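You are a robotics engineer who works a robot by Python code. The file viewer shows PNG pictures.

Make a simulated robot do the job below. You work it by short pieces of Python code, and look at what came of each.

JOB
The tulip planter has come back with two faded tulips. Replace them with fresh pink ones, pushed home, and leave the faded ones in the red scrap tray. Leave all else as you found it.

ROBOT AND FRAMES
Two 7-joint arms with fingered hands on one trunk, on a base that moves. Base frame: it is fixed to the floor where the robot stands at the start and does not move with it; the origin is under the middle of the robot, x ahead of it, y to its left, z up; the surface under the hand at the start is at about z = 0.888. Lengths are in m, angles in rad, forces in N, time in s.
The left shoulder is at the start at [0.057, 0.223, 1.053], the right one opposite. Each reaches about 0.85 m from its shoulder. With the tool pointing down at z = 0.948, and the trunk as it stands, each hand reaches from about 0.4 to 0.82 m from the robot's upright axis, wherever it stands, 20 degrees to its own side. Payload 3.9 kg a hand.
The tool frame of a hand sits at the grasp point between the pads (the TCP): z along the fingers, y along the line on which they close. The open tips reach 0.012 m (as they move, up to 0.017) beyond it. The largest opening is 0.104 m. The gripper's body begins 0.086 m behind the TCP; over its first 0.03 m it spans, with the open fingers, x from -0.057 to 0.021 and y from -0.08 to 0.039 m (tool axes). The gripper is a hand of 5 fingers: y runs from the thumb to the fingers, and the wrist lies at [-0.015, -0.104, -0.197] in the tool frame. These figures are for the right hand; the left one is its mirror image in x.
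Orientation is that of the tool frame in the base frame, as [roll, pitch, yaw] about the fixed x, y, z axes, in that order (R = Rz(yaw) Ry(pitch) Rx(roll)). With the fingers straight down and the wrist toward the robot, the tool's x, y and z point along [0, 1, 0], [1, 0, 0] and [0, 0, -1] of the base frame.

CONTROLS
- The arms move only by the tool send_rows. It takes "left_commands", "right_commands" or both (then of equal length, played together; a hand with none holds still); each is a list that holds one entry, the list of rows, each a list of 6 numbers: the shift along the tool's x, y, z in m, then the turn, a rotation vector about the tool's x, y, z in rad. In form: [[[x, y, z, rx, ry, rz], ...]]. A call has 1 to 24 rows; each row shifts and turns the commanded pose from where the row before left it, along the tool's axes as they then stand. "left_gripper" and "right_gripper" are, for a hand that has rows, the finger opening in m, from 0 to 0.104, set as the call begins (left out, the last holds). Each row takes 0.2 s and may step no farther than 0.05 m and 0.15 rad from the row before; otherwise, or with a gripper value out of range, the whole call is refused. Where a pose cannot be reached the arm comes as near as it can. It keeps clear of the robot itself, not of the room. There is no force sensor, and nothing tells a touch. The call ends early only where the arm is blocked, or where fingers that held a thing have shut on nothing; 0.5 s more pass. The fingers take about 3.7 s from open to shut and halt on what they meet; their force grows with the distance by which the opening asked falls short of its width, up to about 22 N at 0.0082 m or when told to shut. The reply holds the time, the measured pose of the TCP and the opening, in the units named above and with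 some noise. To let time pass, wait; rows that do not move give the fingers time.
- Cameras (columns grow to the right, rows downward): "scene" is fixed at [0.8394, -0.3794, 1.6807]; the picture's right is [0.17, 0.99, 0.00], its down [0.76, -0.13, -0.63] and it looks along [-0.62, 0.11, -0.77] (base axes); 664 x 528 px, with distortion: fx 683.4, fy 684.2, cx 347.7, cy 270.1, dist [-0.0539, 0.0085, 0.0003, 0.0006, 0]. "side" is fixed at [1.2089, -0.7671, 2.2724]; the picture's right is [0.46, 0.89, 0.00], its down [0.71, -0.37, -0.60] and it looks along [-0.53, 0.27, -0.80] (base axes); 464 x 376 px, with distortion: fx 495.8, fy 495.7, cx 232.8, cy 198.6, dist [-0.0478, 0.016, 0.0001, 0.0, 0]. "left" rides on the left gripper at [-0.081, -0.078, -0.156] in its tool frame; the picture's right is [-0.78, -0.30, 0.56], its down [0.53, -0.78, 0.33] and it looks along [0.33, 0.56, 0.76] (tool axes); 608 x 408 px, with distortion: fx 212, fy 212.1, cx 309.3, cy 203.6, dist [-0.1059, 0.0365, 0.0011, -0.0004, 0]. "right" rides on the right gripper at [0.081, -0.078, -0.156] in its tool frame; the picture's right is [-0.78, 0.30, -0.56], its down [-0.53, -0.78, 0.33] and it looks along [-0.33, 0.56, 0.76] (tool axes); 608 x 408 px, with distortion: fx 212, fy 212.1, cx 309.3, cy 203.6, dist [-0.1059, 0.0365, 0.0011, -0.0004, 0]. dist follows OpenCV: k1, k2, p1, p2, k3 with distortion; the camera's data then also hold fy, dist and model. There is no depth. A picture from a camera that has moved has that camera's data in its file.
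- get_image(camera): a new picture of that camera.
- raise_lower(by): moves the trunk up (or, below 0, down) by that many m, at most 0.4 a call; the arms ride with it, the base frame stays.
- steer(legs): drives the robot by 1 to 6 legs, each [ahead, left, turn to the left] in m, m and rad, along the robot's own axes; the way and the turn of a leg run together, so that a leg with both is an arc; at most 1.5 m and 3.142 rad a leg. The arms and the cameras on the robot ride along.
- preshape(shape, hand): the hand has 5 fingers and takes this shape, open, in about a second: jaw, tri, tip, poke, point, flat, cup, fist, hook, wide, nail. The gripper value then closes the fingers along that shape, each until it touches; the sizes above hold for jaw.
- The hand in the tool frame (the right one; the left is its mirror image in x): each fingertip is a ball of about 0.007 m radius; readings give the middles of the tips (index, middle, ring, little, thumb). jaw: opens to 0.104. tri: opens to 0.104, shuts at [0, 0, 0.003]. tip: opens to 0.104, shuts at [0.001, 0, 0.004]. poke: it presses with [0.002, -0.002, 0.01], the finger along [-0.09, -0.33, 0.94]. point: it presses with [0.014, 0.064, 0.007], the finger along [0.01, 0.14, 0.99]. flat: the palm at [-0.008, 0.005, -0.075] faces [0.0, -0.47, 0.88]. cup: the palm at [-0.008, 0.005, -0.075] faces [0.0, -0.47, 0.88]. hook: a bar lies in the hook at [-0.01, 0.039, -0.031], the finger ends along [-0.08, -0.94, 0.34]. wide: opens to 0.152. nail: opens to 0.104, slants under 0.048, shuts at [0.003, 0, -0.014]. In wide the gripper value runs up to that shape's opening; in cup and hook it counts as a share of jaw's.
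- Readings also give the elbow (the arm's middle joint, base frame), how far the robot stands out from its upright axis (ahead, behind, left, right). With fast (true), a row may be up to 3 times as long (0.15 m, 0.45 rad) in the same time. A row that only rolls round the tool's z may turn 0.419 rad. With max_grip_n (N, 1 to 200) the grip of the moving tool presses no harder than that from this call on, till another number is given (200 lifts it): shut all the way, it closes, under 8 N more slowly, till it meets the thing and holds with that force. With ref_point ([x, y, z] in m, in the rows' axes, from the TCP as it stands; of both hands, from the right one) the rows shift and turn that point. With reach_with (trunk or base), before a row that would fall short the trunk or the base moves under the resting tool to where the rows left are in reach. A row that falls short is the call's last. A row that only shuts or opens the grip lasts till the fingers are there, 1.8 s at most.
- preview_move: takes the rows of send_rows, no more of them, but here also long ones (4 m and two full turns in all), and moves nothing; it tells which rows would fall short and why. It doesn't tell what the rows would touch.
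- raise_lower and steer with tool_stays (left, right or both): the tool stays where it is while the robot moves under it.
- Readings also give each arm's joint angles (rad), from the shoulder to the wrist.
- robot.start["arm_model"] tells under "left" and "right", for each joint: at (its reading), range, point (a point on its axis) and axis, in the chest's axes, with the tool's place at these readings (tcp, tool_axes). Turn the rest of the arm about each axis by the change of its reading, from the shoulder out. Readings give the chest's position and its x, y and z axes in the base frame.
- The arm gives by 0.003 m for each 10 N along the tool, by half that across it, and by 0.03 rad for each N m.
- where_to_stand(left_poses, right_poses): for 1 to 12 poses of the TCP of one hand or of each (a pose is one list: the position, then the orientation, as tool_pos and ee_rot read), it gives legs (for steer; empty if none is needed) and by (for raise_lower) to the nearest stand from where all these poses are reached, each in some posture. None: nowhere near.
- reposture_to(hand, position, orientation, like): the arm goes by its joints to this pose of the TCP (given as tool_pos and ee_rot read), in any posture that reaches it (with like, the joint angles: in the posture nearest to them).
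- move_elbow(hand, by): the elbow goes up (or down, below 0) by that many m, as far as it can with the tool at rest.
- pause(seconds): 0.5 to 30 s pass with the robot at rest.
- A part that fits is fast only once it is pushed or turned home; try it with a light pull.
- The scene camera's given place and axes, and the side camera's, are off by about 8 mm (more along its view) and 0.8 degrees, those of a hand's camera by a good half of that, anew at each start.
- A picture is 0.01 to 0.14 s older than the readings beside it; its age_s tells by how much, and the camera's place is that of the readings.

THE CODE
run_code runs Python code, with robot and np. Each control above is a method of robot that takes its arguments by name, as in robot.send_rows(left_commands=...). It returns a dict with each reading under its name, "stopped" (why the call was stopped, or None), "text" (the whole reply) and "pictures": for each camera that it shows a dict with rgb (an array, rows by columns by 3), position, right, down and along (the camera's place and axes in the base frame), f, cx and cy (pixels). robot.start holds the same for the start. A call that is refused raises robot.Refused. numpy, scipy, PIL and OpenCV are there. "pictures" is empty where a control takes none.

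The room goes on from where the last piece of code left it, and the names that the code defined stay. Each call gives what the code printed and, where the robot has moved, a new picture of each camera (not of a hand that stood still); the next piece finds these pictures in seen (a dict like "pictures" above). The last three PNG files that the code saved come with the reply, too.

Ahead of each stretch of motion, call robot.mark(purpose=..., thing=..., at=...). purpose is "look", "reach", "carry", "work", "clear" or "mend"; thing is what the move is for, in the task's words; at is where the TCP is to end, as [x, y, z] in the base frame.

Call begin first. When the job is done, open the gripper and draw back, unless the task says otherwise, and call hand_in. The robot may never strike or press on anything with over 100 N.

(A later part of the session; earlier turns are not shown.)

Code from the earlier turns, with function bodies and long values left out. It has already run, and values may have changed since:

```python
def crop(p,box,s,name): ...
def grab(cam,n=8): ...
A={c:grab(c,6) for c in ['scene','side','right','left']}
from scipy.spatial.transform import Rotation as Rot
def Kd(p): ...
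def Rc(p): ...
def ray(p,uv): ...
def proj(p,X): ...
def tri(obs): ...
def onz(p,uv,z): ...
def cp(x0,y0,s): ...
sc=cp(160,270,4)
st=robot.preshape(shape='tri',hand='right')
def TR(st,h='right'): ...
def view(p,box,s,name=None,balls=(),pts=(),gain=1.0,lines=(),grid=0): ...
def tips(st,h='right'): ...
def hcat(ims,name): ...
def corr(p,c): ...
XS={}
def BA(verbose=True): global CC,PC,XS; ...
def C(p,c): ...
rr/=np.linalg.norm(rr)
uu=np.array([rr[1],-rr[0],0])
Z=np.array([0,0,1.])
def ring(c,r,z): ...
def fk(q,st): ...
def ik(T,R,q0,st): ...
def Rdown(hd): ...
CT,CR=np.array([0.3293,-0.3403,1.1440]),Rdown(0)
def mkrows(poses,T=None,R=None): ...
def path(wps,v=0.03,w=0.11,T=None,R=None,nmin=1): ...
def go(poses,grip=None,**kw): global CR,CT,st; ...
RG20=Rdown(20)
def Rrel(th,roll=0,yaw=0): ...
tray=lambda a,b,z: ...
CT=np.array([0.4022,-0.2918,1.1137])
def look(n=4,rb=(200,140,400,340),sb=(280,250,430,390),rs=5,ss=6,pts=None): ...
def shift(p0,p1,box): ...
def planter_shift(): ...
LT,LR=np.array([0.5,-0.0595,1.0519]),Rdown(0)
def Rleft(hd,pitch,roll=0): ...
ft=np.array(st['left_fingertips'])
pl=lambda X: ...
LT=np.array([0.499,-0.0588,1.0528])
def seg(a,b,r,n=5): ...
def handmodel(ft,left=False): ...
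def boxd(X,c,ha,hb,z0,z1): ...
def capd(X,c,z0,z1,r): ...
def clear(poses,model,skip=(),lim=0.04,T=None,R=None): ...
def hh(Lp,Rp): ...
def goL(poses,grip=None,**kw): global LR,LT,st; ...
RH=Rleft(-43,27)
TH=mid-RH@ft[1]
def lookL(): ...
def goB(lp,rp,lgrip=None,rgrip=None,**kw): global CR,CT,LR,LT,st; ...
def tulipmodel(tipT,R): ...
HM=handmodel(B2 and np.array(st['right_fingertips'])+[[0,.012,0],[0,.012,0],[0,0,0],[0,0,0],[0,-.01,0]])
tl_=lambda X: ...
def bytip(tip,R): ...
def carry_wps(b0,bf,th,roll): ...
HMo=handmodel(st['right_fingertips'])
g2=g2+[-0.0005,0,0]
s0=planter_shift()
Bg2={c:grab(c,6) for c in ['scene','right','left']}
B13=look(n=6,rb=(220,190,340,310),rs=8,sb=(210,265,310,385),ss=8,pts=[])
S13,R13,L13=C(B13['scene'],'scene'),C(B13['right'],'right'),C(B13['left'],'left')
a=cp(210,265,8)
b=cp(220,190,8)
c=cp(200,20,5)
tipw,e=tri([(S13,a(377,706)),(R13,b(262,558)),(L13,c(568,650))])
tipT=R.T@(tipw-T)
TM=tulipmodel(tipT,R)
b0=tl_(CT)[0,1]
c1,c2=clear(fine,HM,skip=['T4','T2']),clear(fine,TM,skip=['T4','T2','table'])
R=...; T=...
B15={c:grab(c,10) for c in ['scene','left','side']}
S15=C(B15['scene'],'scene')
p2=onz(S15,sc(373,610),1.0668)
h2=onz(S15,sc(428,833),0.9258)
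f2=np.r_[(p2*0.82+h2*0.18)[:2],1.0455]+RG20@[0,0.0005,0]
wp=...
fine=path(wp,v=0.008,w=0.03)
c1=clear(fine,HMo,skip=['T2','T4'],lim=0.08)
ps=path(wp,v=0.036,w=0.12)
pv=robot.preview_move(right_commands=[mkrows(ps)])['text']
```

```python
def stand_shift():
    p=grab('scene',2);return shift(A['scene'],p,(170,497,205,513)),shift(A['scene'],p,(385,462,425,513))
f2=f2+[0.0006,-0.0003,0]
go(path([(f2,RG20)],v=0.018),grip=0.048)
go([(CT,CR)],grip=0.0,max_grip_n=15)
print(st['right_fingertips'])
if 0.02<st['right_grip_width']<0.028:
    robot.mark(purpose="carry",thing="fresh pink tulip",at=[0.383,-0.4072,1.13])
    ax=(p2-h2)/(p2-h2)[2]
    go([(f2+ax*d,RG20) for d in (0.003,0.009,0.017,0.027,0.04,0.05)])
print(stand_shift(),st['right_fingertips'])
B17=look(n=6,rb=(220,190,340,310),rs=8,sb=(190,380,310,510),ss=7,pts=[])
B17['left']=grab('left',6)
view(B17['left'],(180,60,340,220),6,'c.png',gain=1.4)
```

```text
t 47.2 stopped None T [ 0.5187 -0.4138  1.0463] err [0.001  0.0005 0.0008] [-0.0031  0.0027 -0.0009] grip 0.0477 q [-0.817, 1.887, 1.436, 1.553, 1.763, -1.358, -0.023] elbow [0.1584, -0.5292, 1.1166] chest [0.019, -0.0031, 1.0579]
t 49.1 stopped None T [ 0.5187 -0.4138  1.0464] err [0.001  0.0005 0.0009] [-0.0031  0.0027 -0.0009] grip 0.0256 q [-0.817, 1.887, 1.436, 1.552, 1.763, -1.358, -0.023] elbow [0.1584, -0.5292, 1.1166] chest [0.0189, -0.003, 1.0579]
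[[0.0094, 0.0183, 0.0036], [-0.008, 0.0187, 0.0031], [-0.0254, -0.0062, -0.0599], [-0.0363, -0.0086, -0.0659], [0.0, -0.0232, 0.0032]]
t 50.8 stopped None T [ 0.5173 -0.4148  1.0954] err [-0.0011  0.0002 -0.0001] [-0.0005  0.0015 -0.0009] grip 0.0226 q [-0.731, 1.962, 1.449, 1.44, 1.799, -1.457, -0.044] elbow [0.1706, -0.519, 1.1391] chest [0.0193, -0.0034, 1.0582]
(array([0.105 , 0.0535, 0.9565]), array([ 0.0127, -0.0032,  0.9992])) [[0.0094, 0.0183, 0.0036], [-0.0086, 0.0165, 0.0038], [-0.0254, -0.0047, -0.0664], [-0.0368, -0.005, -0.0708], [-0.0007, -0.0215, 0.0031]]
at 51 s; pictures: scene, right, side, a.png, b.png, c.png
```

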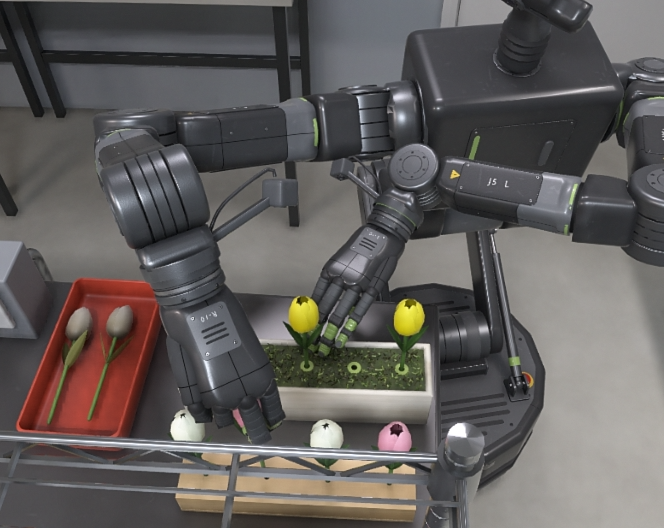

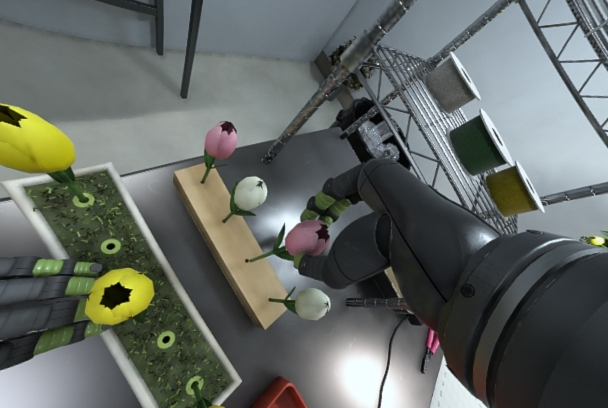

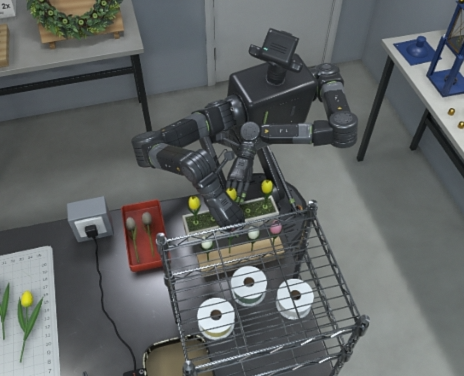

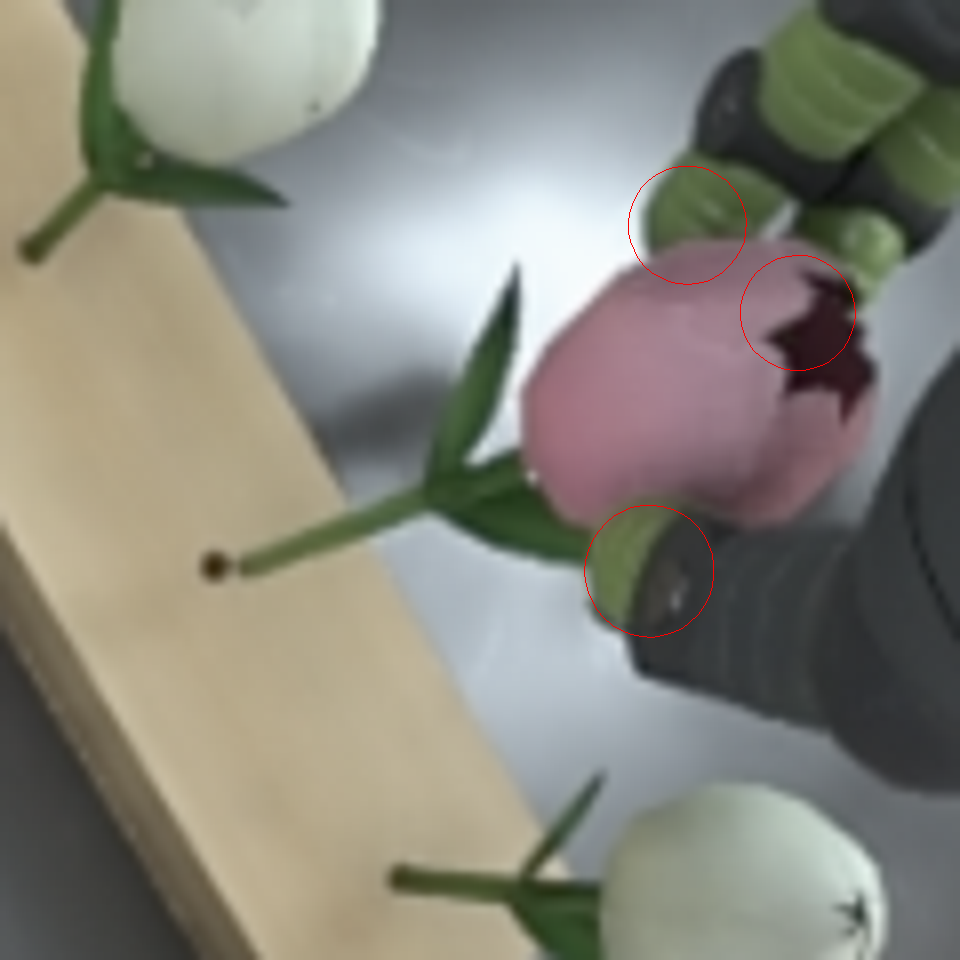

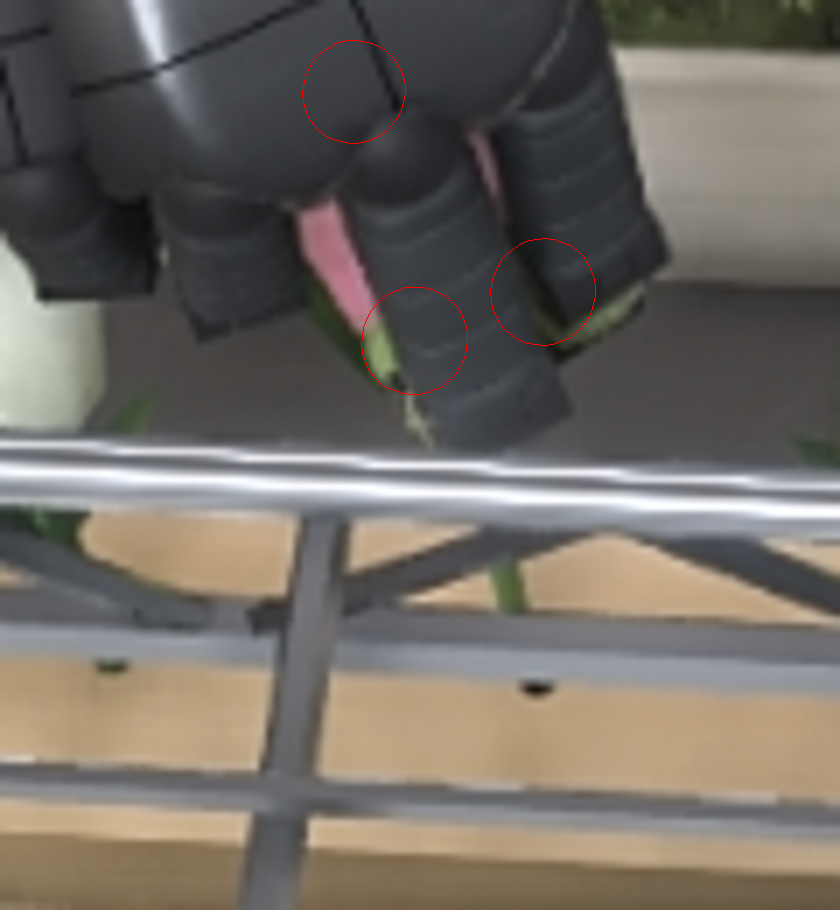

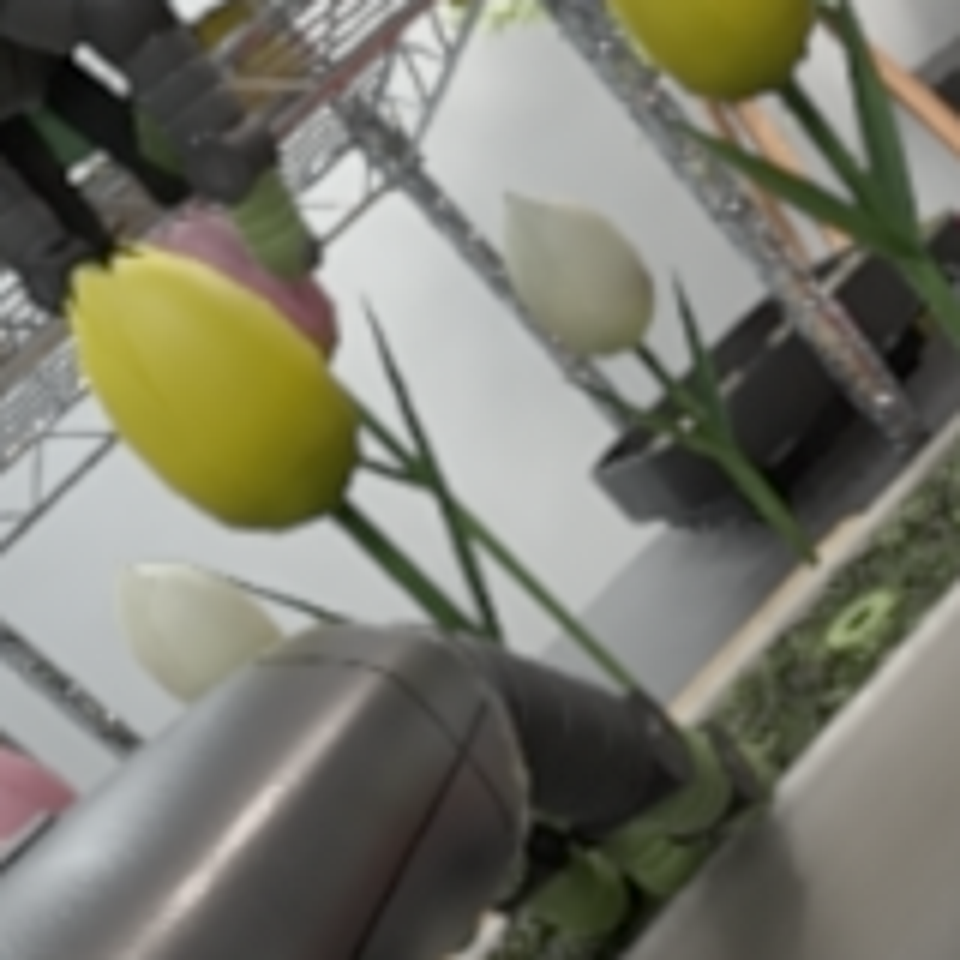

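```python
def intool(p,uv,st,zt):
    T,R=TR(st);o,v=ray(p,uv);o=R.T@(o-T);v=R.T@v;return o+v*(zt-o[2])/v[2]
b=cp(220,190,8);R17=C(B17['right'],'right');tip_uv=b(246,569)
T,R=TR(st)
for zt in(0.149,0.153,0.157):
    X=intool(R17,tip_uv,st,zt);print(X,T+R@X, proj(C(B17['scene'],'scene'),T+R@X))
tipT=intool(R17,tip_uv,st,0.153);headT=np.array([0,-0.0008,0.003])
def upright(R,tipT,headT):
    d=R@(tipT-headT);d/=np.linalg.norm(d);w=np.cross(d,-Z);return Rot.from_rotvec(w).as_matrix()@R
RI=upright(RG20,tipT,headT);print(Rot.from_matrix(RI@RG20.T).as_rotvec())
so2=np.array([0.383,-0.4072,0.9588])
TM=tulipmodel(tipT,R)
tw=T+R@tipT
wp=[bytip(tw+0.03*Z-0.02*uu,RG20),bytip(so2+0.065*uu+0.006*rr+0.028*Z,RI),bytip(so2+0.02*uu+0.024*Z,RI),bytip(so2+0.013*Z,RI)]
fine=path(wp,v=0.006);print(clear(fine,TM,skip=['F2','T2','T4']),clear(fine,HM,skip=['F2','T2','T4']))
go(path(wp,v=0.026))
def look3(sb):
    Bx={c:grab(c,10) for c in ['scene','right','left']};Bx['st']=st
    view(Bx['right'],(225,225,305,295),12,'a.png',gain=1.3);view(Bx['scene'],sb,12,'b.png',gain=1.2);view(Bx['left'],(245,80,345,180),10,'c.png',gain=1.4)
    return Bx
B18=look3((230,300,290,380))
```

```text
[ 0.0025 -0.0047  0.149 ] [ 0.5118 -0.4141  0.9464] [[263.3982 468.0504]]
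[ 0.0015 -0.0037  0.153 ] [ 0.5131 -0.4147  0.9424] [[263.2477 470.6654]]
[ 0.0005 -0.0027  0.157 ] [ 0.5144 -0.4154  0.9384] [[263.0983 473.2645]]
[-0.0027 -0.0213  0.    ]
{'stand': (0.015, 0), 'F1': (0.023, 0), 'F3': (0.025, 0), 'planter': (0.008, 27), 'T3': (0.015, 27), 'T1': (0.015, 27)} {'T1': (0.036, 27), 'T3': (0.034, 27)}
t 53.0 stopped None T [ 0.384  -0.4072  1.1258] err [ 0.0003 -0.0003  0.001 ] [-0.0026  0.0007 -0.0028] grip 0.0226 q [-0.459, 1.712, 1.485, 1.806, 1.855, -1.698, 0.129] elbow [0.0966, -0.5456, 1.1069] chest [0.0188, -0.0035, 1.0583]
at 53 s; pictures: scene, right, side, a.png, b.png, c.png
```

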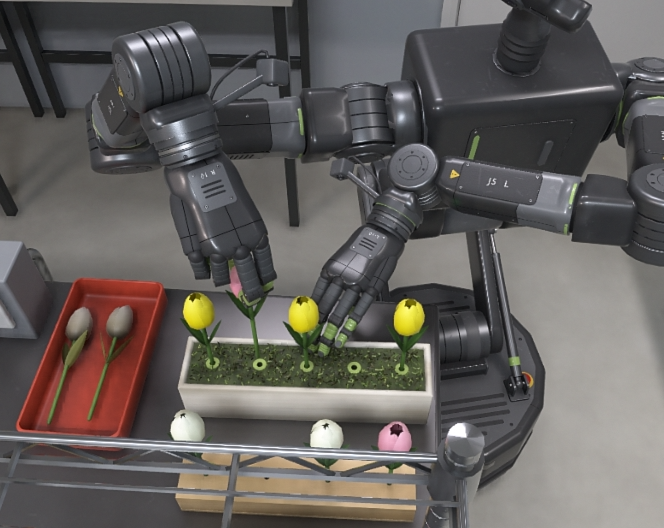

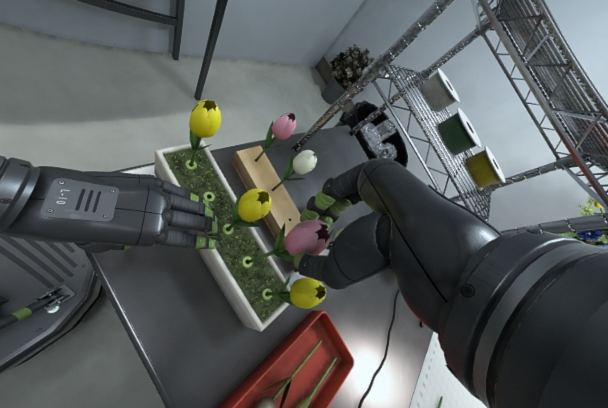

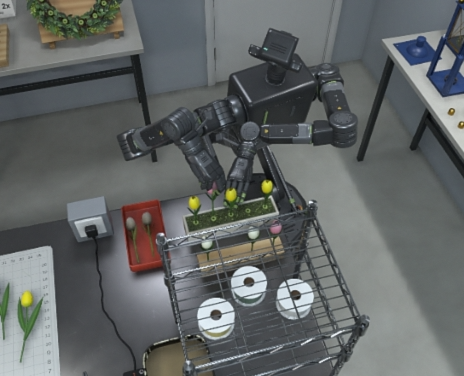

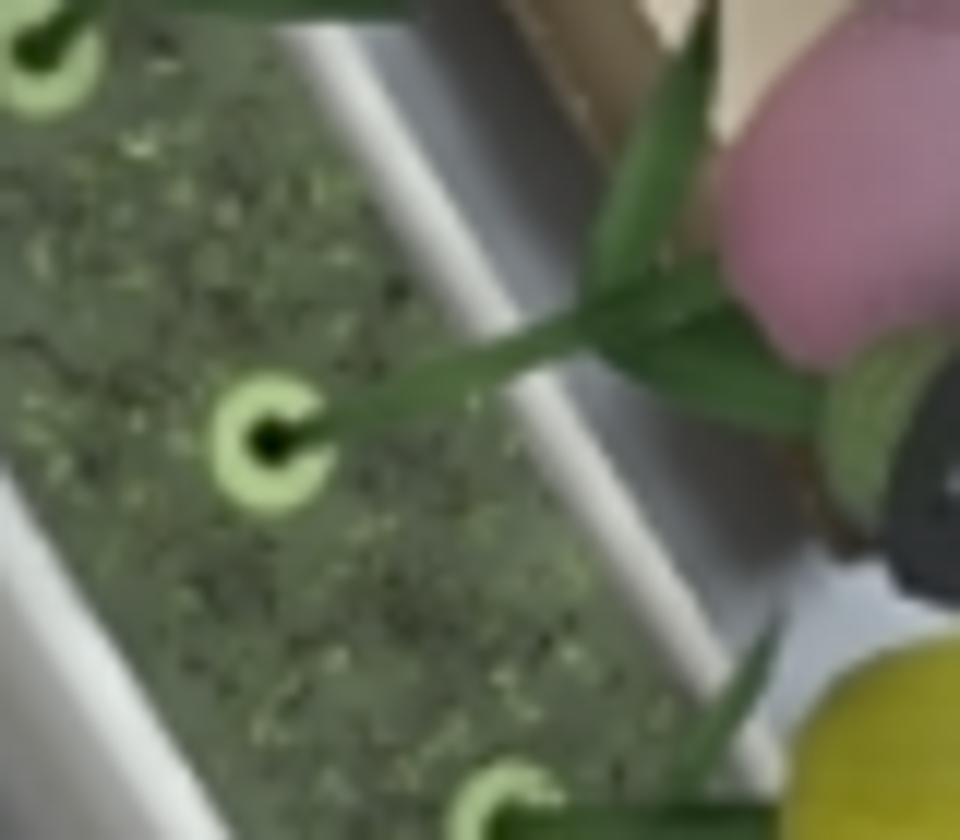

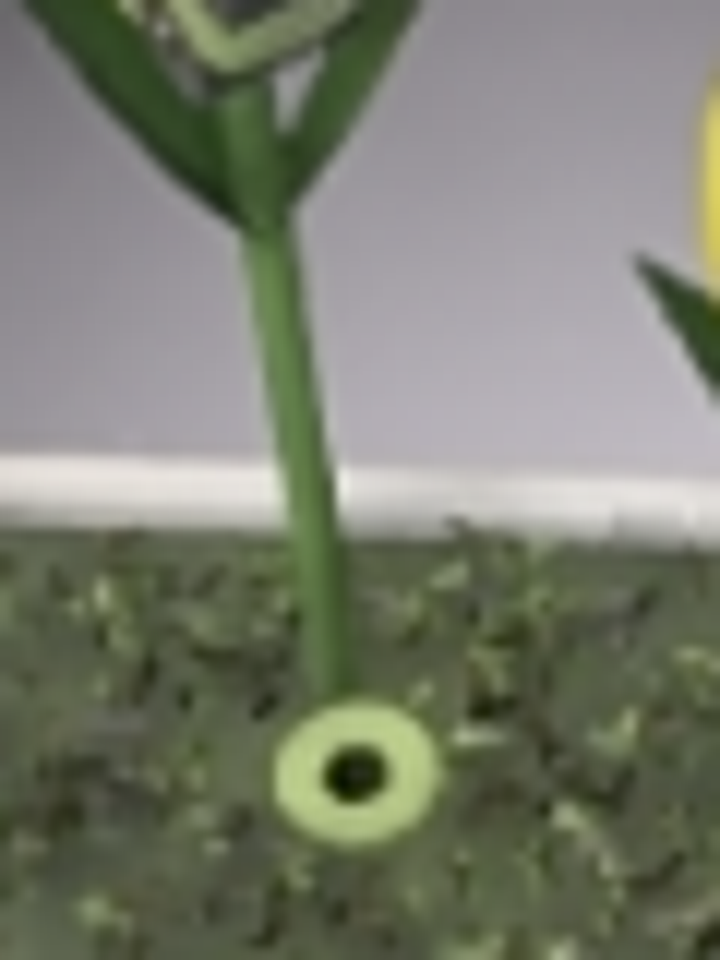

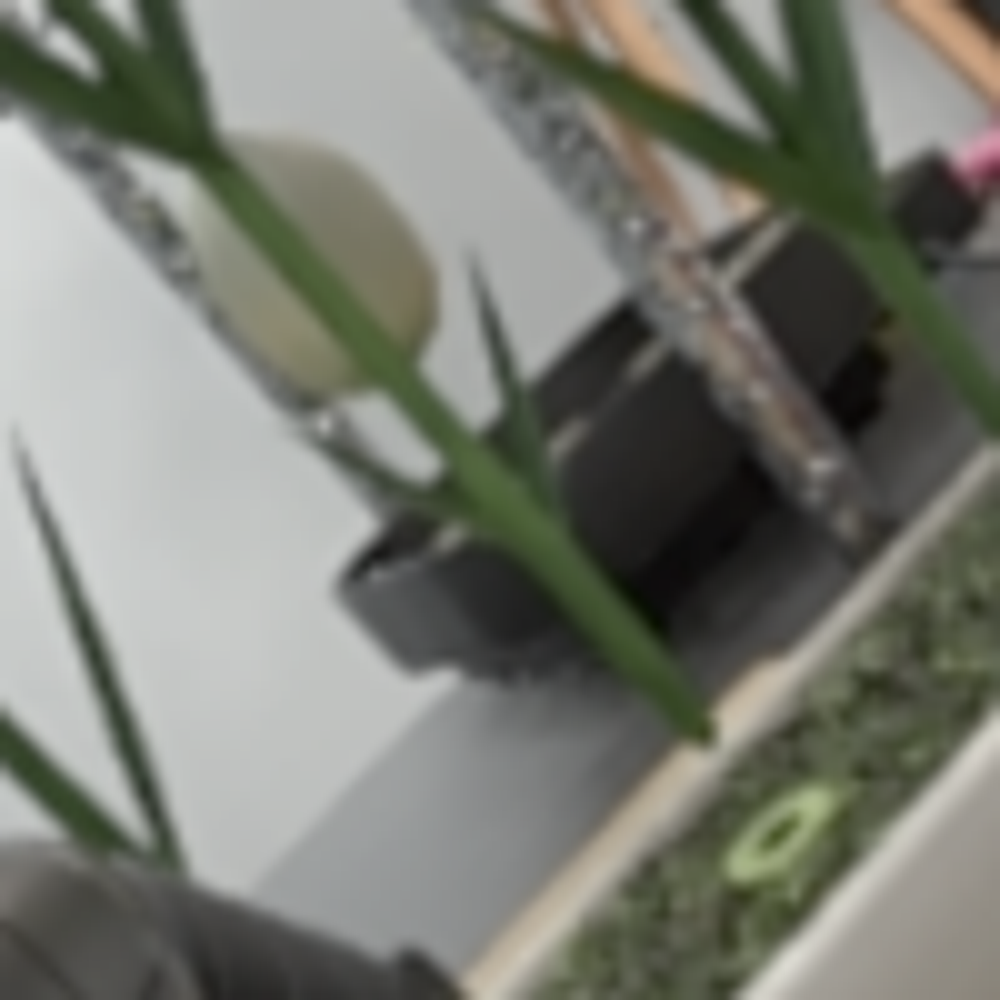

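```python
def stemfit(views,so):
    N=[];dd=[]
    for p,suv,pts in views:
        o,v=ray(p,suv);q=dict(p);q['position']=so-v*((so-o)@v)
        V=np.array([ray(q,u)[1] for u in pts]);n=np.linalg.svd(V)[2][-1];n/=np.linalg.norm(n[:2]);N.append(n);dd.append(n@q['position'])
    N=np.array(N);dd=np.array(dd);out=[]
    for h in(0,0.013,0.08):
        z=so[2]+h;rhs=dd-N[:,2]*z-N[:,:2]@so[:2]
        x=np.linalg.lstsq(N[:,:2],rhs,rcond=None)[0];print('h',h,'offset mm',x*1000,'per cam',rhs*1000,'res',(N[:,:2]@x-rhs)*1000);out.append(x)
    print(N[:,:2].round(2).tolist())
    return out
a=cp(230,300,12);b=cp(225,225,12);c=cp(245,80,10)
S_,R_,L_=C(B18['scene'],'scene'),C(B18['right'],'right'),C(B18['left'],'left')
off=stemfit([(S_,a(356,773),[a(271,260),a(312,495),a(329,660)]),(R_,b(272,441),[b(517,352),b(318,428),b(700,282)]),(L_,c(783,833),[c(250,220),c(410,398),c(700,730)])],so2)
print(tri([(S_,a(356,773)),(R_,b(272,441)),(L_,c(783,833))]),tri([(S_,a(332,685)),(R_,b(303,433)),(L_,c(705,737))]))
```

```text
h 0 offset mm [ 0.1374 -0.7298] per cam [ 0.7587  0.5168 -0.6215] res [-0.0235  0.095   0.0747]
h 0.013 offset mm [ 0.2507 -0.6013] per cam [ 0.6071  0.4677 -0.3625] res [ 0.0048 -0.0194 -0.0152]
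h 0.08 offset mm [0.8346 0.0614] per cam [-0.1744  0.2147  0.9722] res [ 0.1504 -0.6087 -0.4787]
[[0.04, -1.0], [-0.4, -0.91], [0.53, 0.85]]
(array([ 0.3833, -0.4063,  0.9584]), [array([0.8, 0.4]), array([0. , 0.6]), array([-0.1, -0.4])]) (array([ 0.3822, -0.4065,  0.9737]), [array([1.5, 0.2]), array([0.5, 0.6]), array([ 0.4, -0.5])])
at 53 s; pictures: none, as the robot has not moved
```

```python
I2=CT+[-0.0003,0.0006,0]
go([(I2-0.006*Z,RI),(I2-0.012*Z,RI)])
B19=look3((230,300,290,380))
```

```text
t 53.8 stopped None T [ 0.3822 -0.4062  1.1128] err [-0.0012  0.0001 -0.    ] [-0.002   0.002   0.0022] grip 0.0226 q [-0.466, 1.686, 1.471, 1.84, 1.847, -1.677, 0.131] elbow [0.0955, -0.5443, 1.0975] chest [0.0188, -0.0035, 1.0583]
at 54 s; pictures: scene, right, side, a.png, b.png, c.png
```

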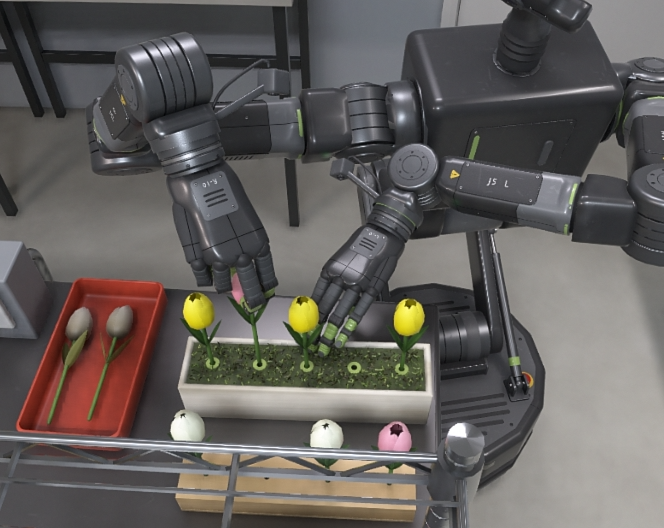

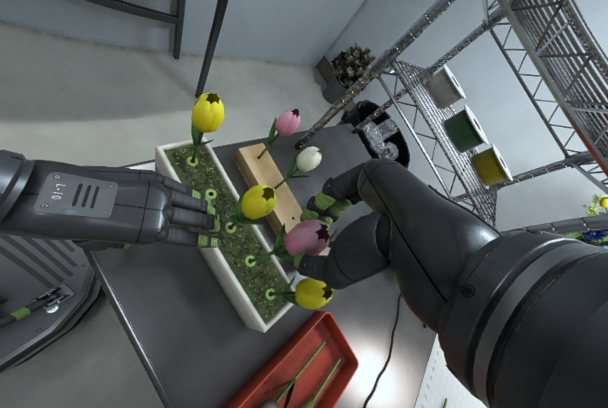

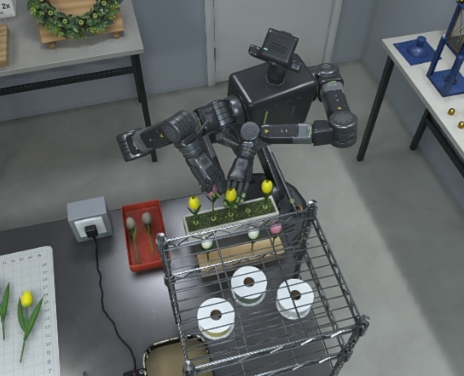

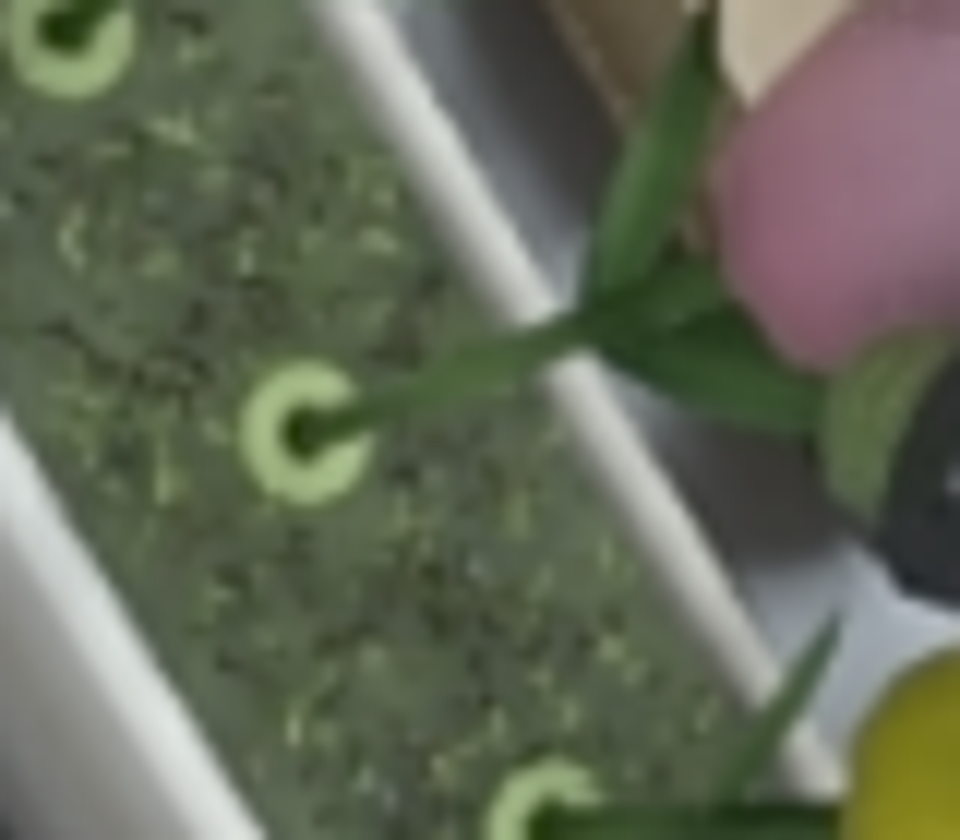

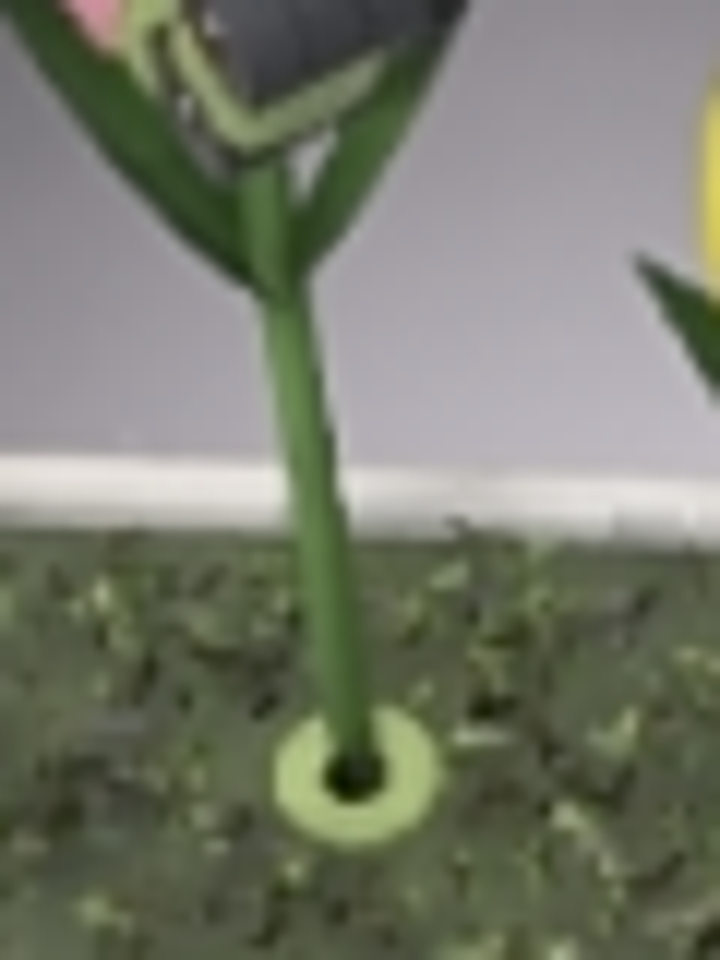

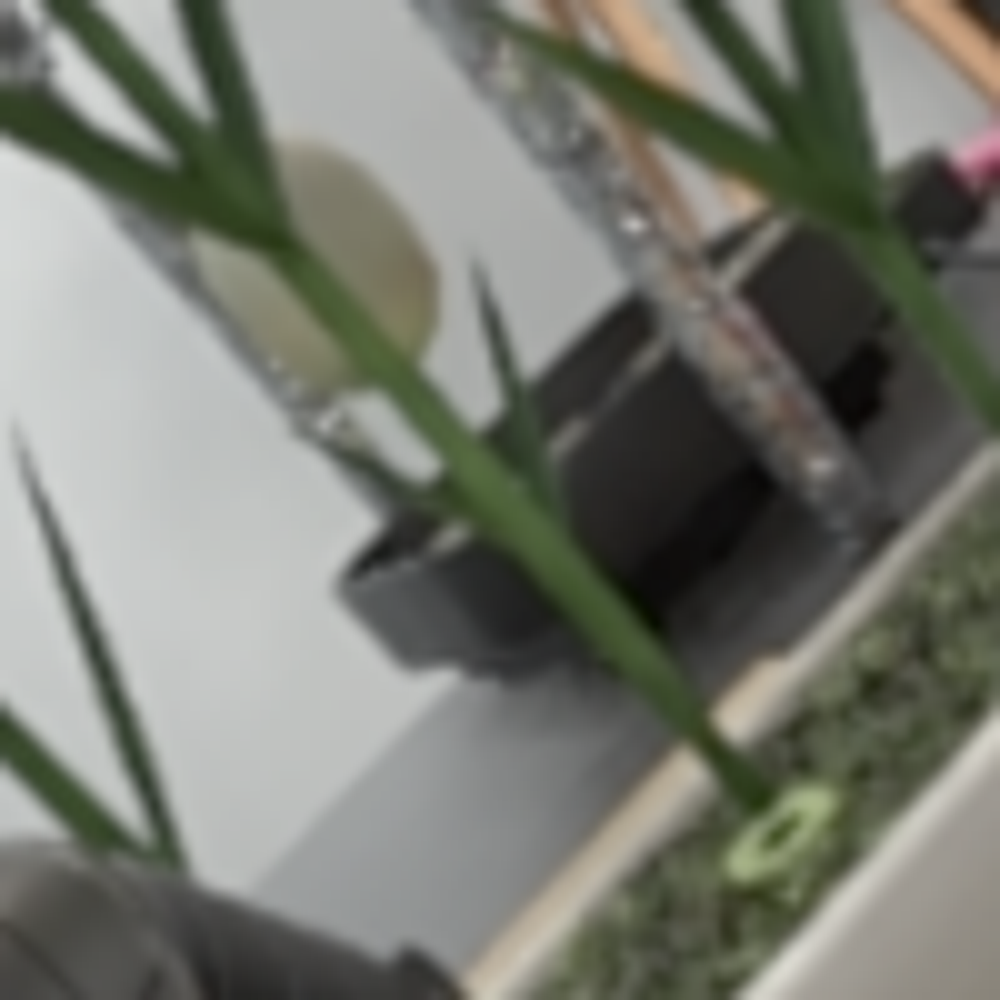

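```python
def slip(ref):
    p=grab('right',2);return shift(ref,p,(312,224,328,243)),shift(ref,p,(287,228,312,250))
robot.mark(purpose="work",thing="fresh pink tulip",at=[float(I2[0]),float(I2[1]),1.068])
at=lambda I,z:(np.r_[I[:2],z],RI)
I2=I2+[0.0004,0,0]
go([at(I2,z) for z in(1.110,1.106,1.101)])
s=slip(B19['right']);print(s)
if np.abs(s[0][:2]).max()<1.0 and abs(TR(st)[0][2]-CT[2])<0.0016:
    go([at(I2,z) for z in(1.094,1.086,1.079,1.074,1.070,1.067)])
    print(slip(B19['right']),planter_shift(),st['right_fingertips'])
B20={c:grab(c,6) for c in ['scene','right','left']};B20['st']=st
hcat([view(Bg2['left'],(200,20,340,180),5,gain=1.4),view(B20['left'],(200,20,340,180),5,gain=1.4)],'a.png')
hcat([view(Bg2['right'],(230,190,340,290),6,gain=1.3),view(B20['right'],(230,190,340,290),6,gain=1.3)],'b.png')
```

```text
t 54.8 stopped None T [ 0.3833 -0.4063  1.1014] err [-0.0005  0.      0.0004] [-0.002   0.002   0.0022] grip 0.0227 q [-0.473, 1.662, 1.456, 1.868, 1.838, -1.656, 0.129] elbow [0.0892, -0.5474, 1.0869] chest [0.0188, -0.0035, 1.0583]
(array([0.0287, 0.1799, 0.9853]), array([ 2.5779, -2.2097,  0.9351]))
t 56.5 stopped None T [ 0.3832 -0.406   1.071 ] err [-0.0006  0.0003  0.004 ] [ 0.0009 -0.0002  0.0022] grip 0.0232 q [-0.494, 1.597, 1.412, 1.941, 1.805, -1.593, 0.122] elbow [0.0782, -0.5505, 1.0729] chest [0.0171, -0.0031, 1.057]
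(array([0.5246, 0.0337, 0.9615]), array([0.4823, 7.4002, 0.5799])) (array([-0.8456,  2.7822,  0.9676]), array([-0.2272,  0.2153,  0.9822])) [[0.0086, 0.0181, 0.0043], [-0.0089, 0.0151, 0.004], [-0.0248, -0.0037, -0.0663], [-0.0368, -0.005, -0.0708], [0.0002, -0.0221, 0.0032]]
at 56 s; pictures: scene, right, side, a.png, b.png
```

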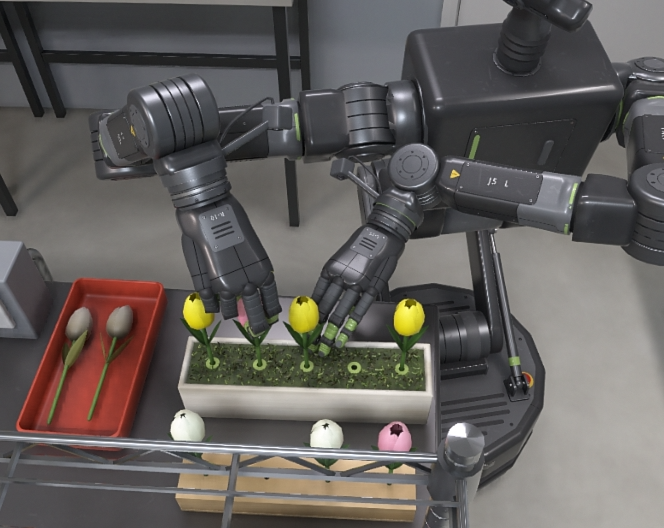

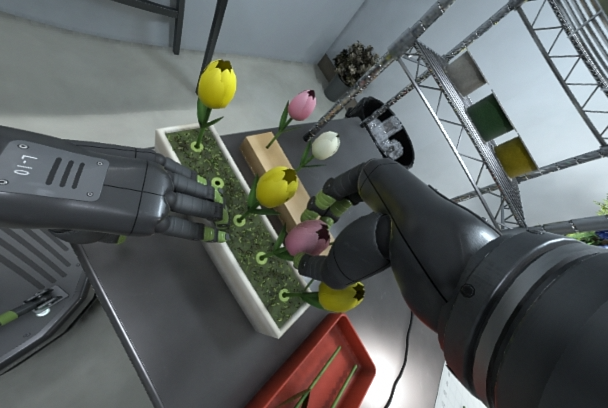

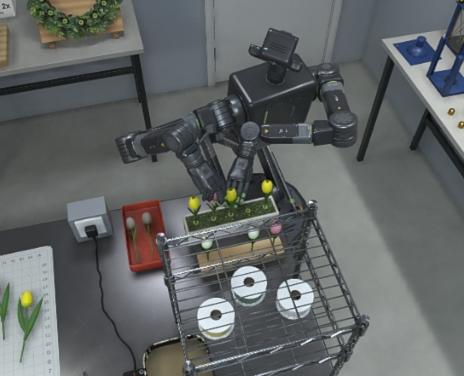

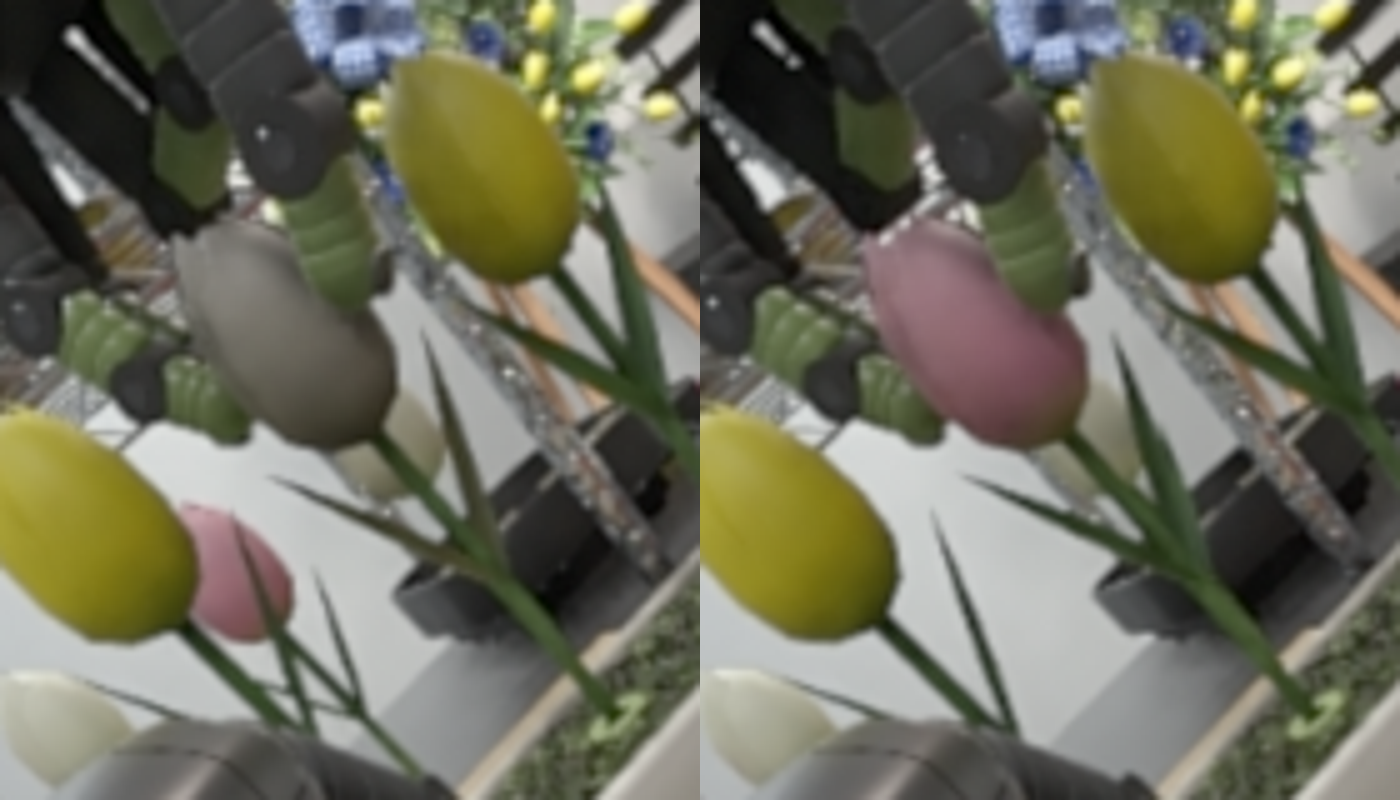

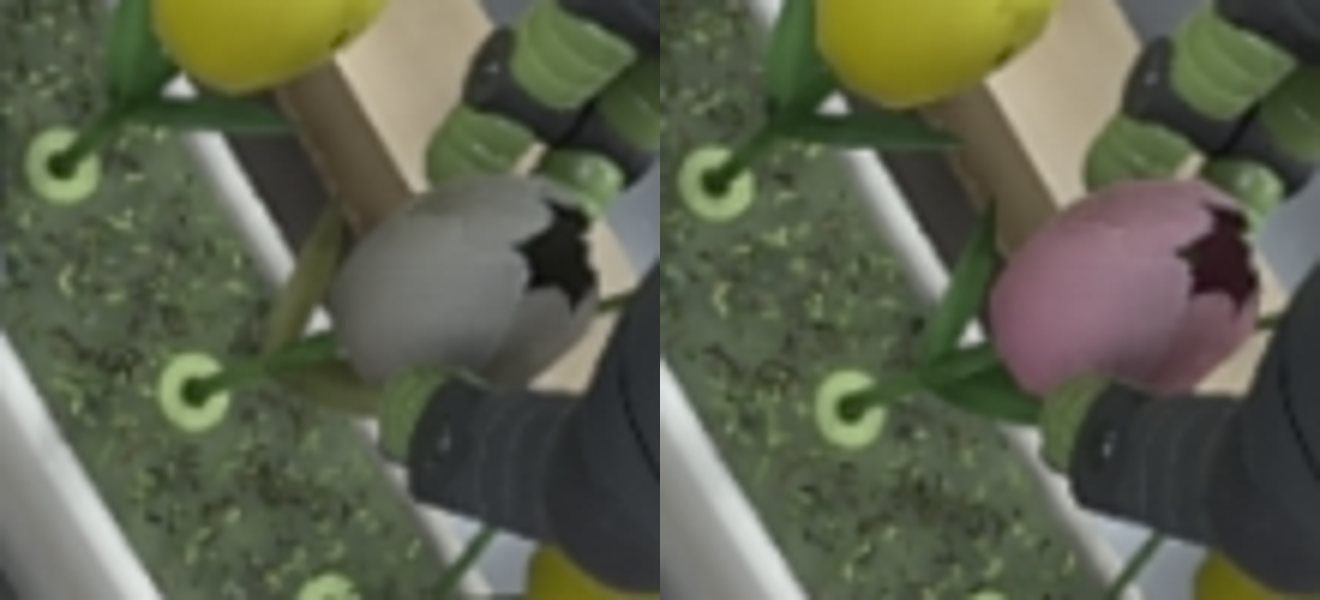

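```python
go([at(I2,1.065)])
print(slip(B19['right']))
s0=planter_shift()
TL2=TH+0.11*rr-0.028*uu+0.035*Z
wpL=[(TH+0.012*Z-0.006*uu,RH),(TH-0.024*uu+0.035*rr+0.028*Z,RH),(TL2,RH)]
print(clear(path(wpL,T=LT,R=LR,v=0.006),handmodel(ft,True),skip=['T4','planter']))
lp=path(wpL,T=LT,R=LR,v=0.025);print(len(lp),robot.preview_move(left_commands=[mkrows(lp,LT,LR)])['text'])
robot.mark(purpose="clear",thing="tulip planter",at=[float(x) for x in TL2])
goB(lp,[at(I2,z) for z in(1.066,1.068,1.0705)])
Bn={c:grab(c,6) for c in ['scene','right','left']};s1=planter_shift()
robot.mark(purpose="work",thing="fresh pink tulip",at=[float(I2[0]),float(I2[1]),1.075])
go([at(I2,z) for z in(1.0725,1.0745)])
Bp={c:grab(c,6) for c in ['scene','right','left']};print(s0,s1,planter_shift(),sep='\n')
print('socket in hand cam',shift(Bn['right'],Bp['right'],(248,245,272,272)),'stand',shift(Bn['right'],Bp['right'],(238,132,275,160)),'head',shift(Bn['right'],Bp['right'],(312,224,328,243)))
hcat([view(Bn['left'],(290,40,470,220),4,gain=1.4),view(Bp['left'],(290,40,470,220),4,gain=1.4)],'a.png')
```

```text
t 57.2 stopped None T [ 0.3829 -0.4062  1.0705] err [-0.0009  0.0001  0.0055] [ 0.0001 -0.0037  0.0003] grip 0.0233 q [-0.494, 1.592, 1.41, 1.943, 1.805, -1.592, 0.12] elbow [0.0773, -0.5489, 1.0679] chest [0.0169, -0.0029, 1.057]
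(array([0.6887, 0.01  , 0.9782]), array([1.177 , 7.0315, 0.5792]))
{'table': (0.013, 0), 'T2': (0.035, 1), 'T3': (0.009, 0), 'T5': (0.029, 24)}
7 every row is in reach
left fingertips at the last pose, as now bent (base frame): [[0.353, -0.24, 1.004], [0.364, -0.227, 1.002], [0.375, -0.214, 1.006], [0.377, -0.196, 1.021], [0.279, -0.163, 0.95]]
B t 59.2 stopped None Lerr [-0.0005 -0.0004  0.0005] R [ 0.3846 -0.406   1.0708] Rerr [0.0008 0.0003 0.0003] grip 0.0229
t 60.0 stopped None T [ 0.3841 -0.4075  1.0743] err [ 0.0003 -0.0012 -0.0002] [-0.0002  0.0058  0.0002] grip 0.0227 q [-0.487, 1.602, 1.412, 1.936, 1.81, -1.606, 0.124] elbow [0.0793, -0.5495, 1.0727] chest [0.0188, -0.0031, 1.0596]
(array([-0.8387,  2.7745,  0.9676]), array([-0.2335,  0.2105,  0.9822]))
(array([0.3103, 2.9682, 0.9645]), array([ 0.7702, -0.0631,  0.9754]))
(array([-0.7818,  1.1794,  0.9708]), array([-0.0462, -0.4529,  0.9696]))
socket in hand cam [0.2407 0.4499 0.9334] stand [-0.2134  0.5062  0.9839] head [-0.4505 -0.2091  0.9673]
at 60 s; pictures: scene, left, side, a.png
```

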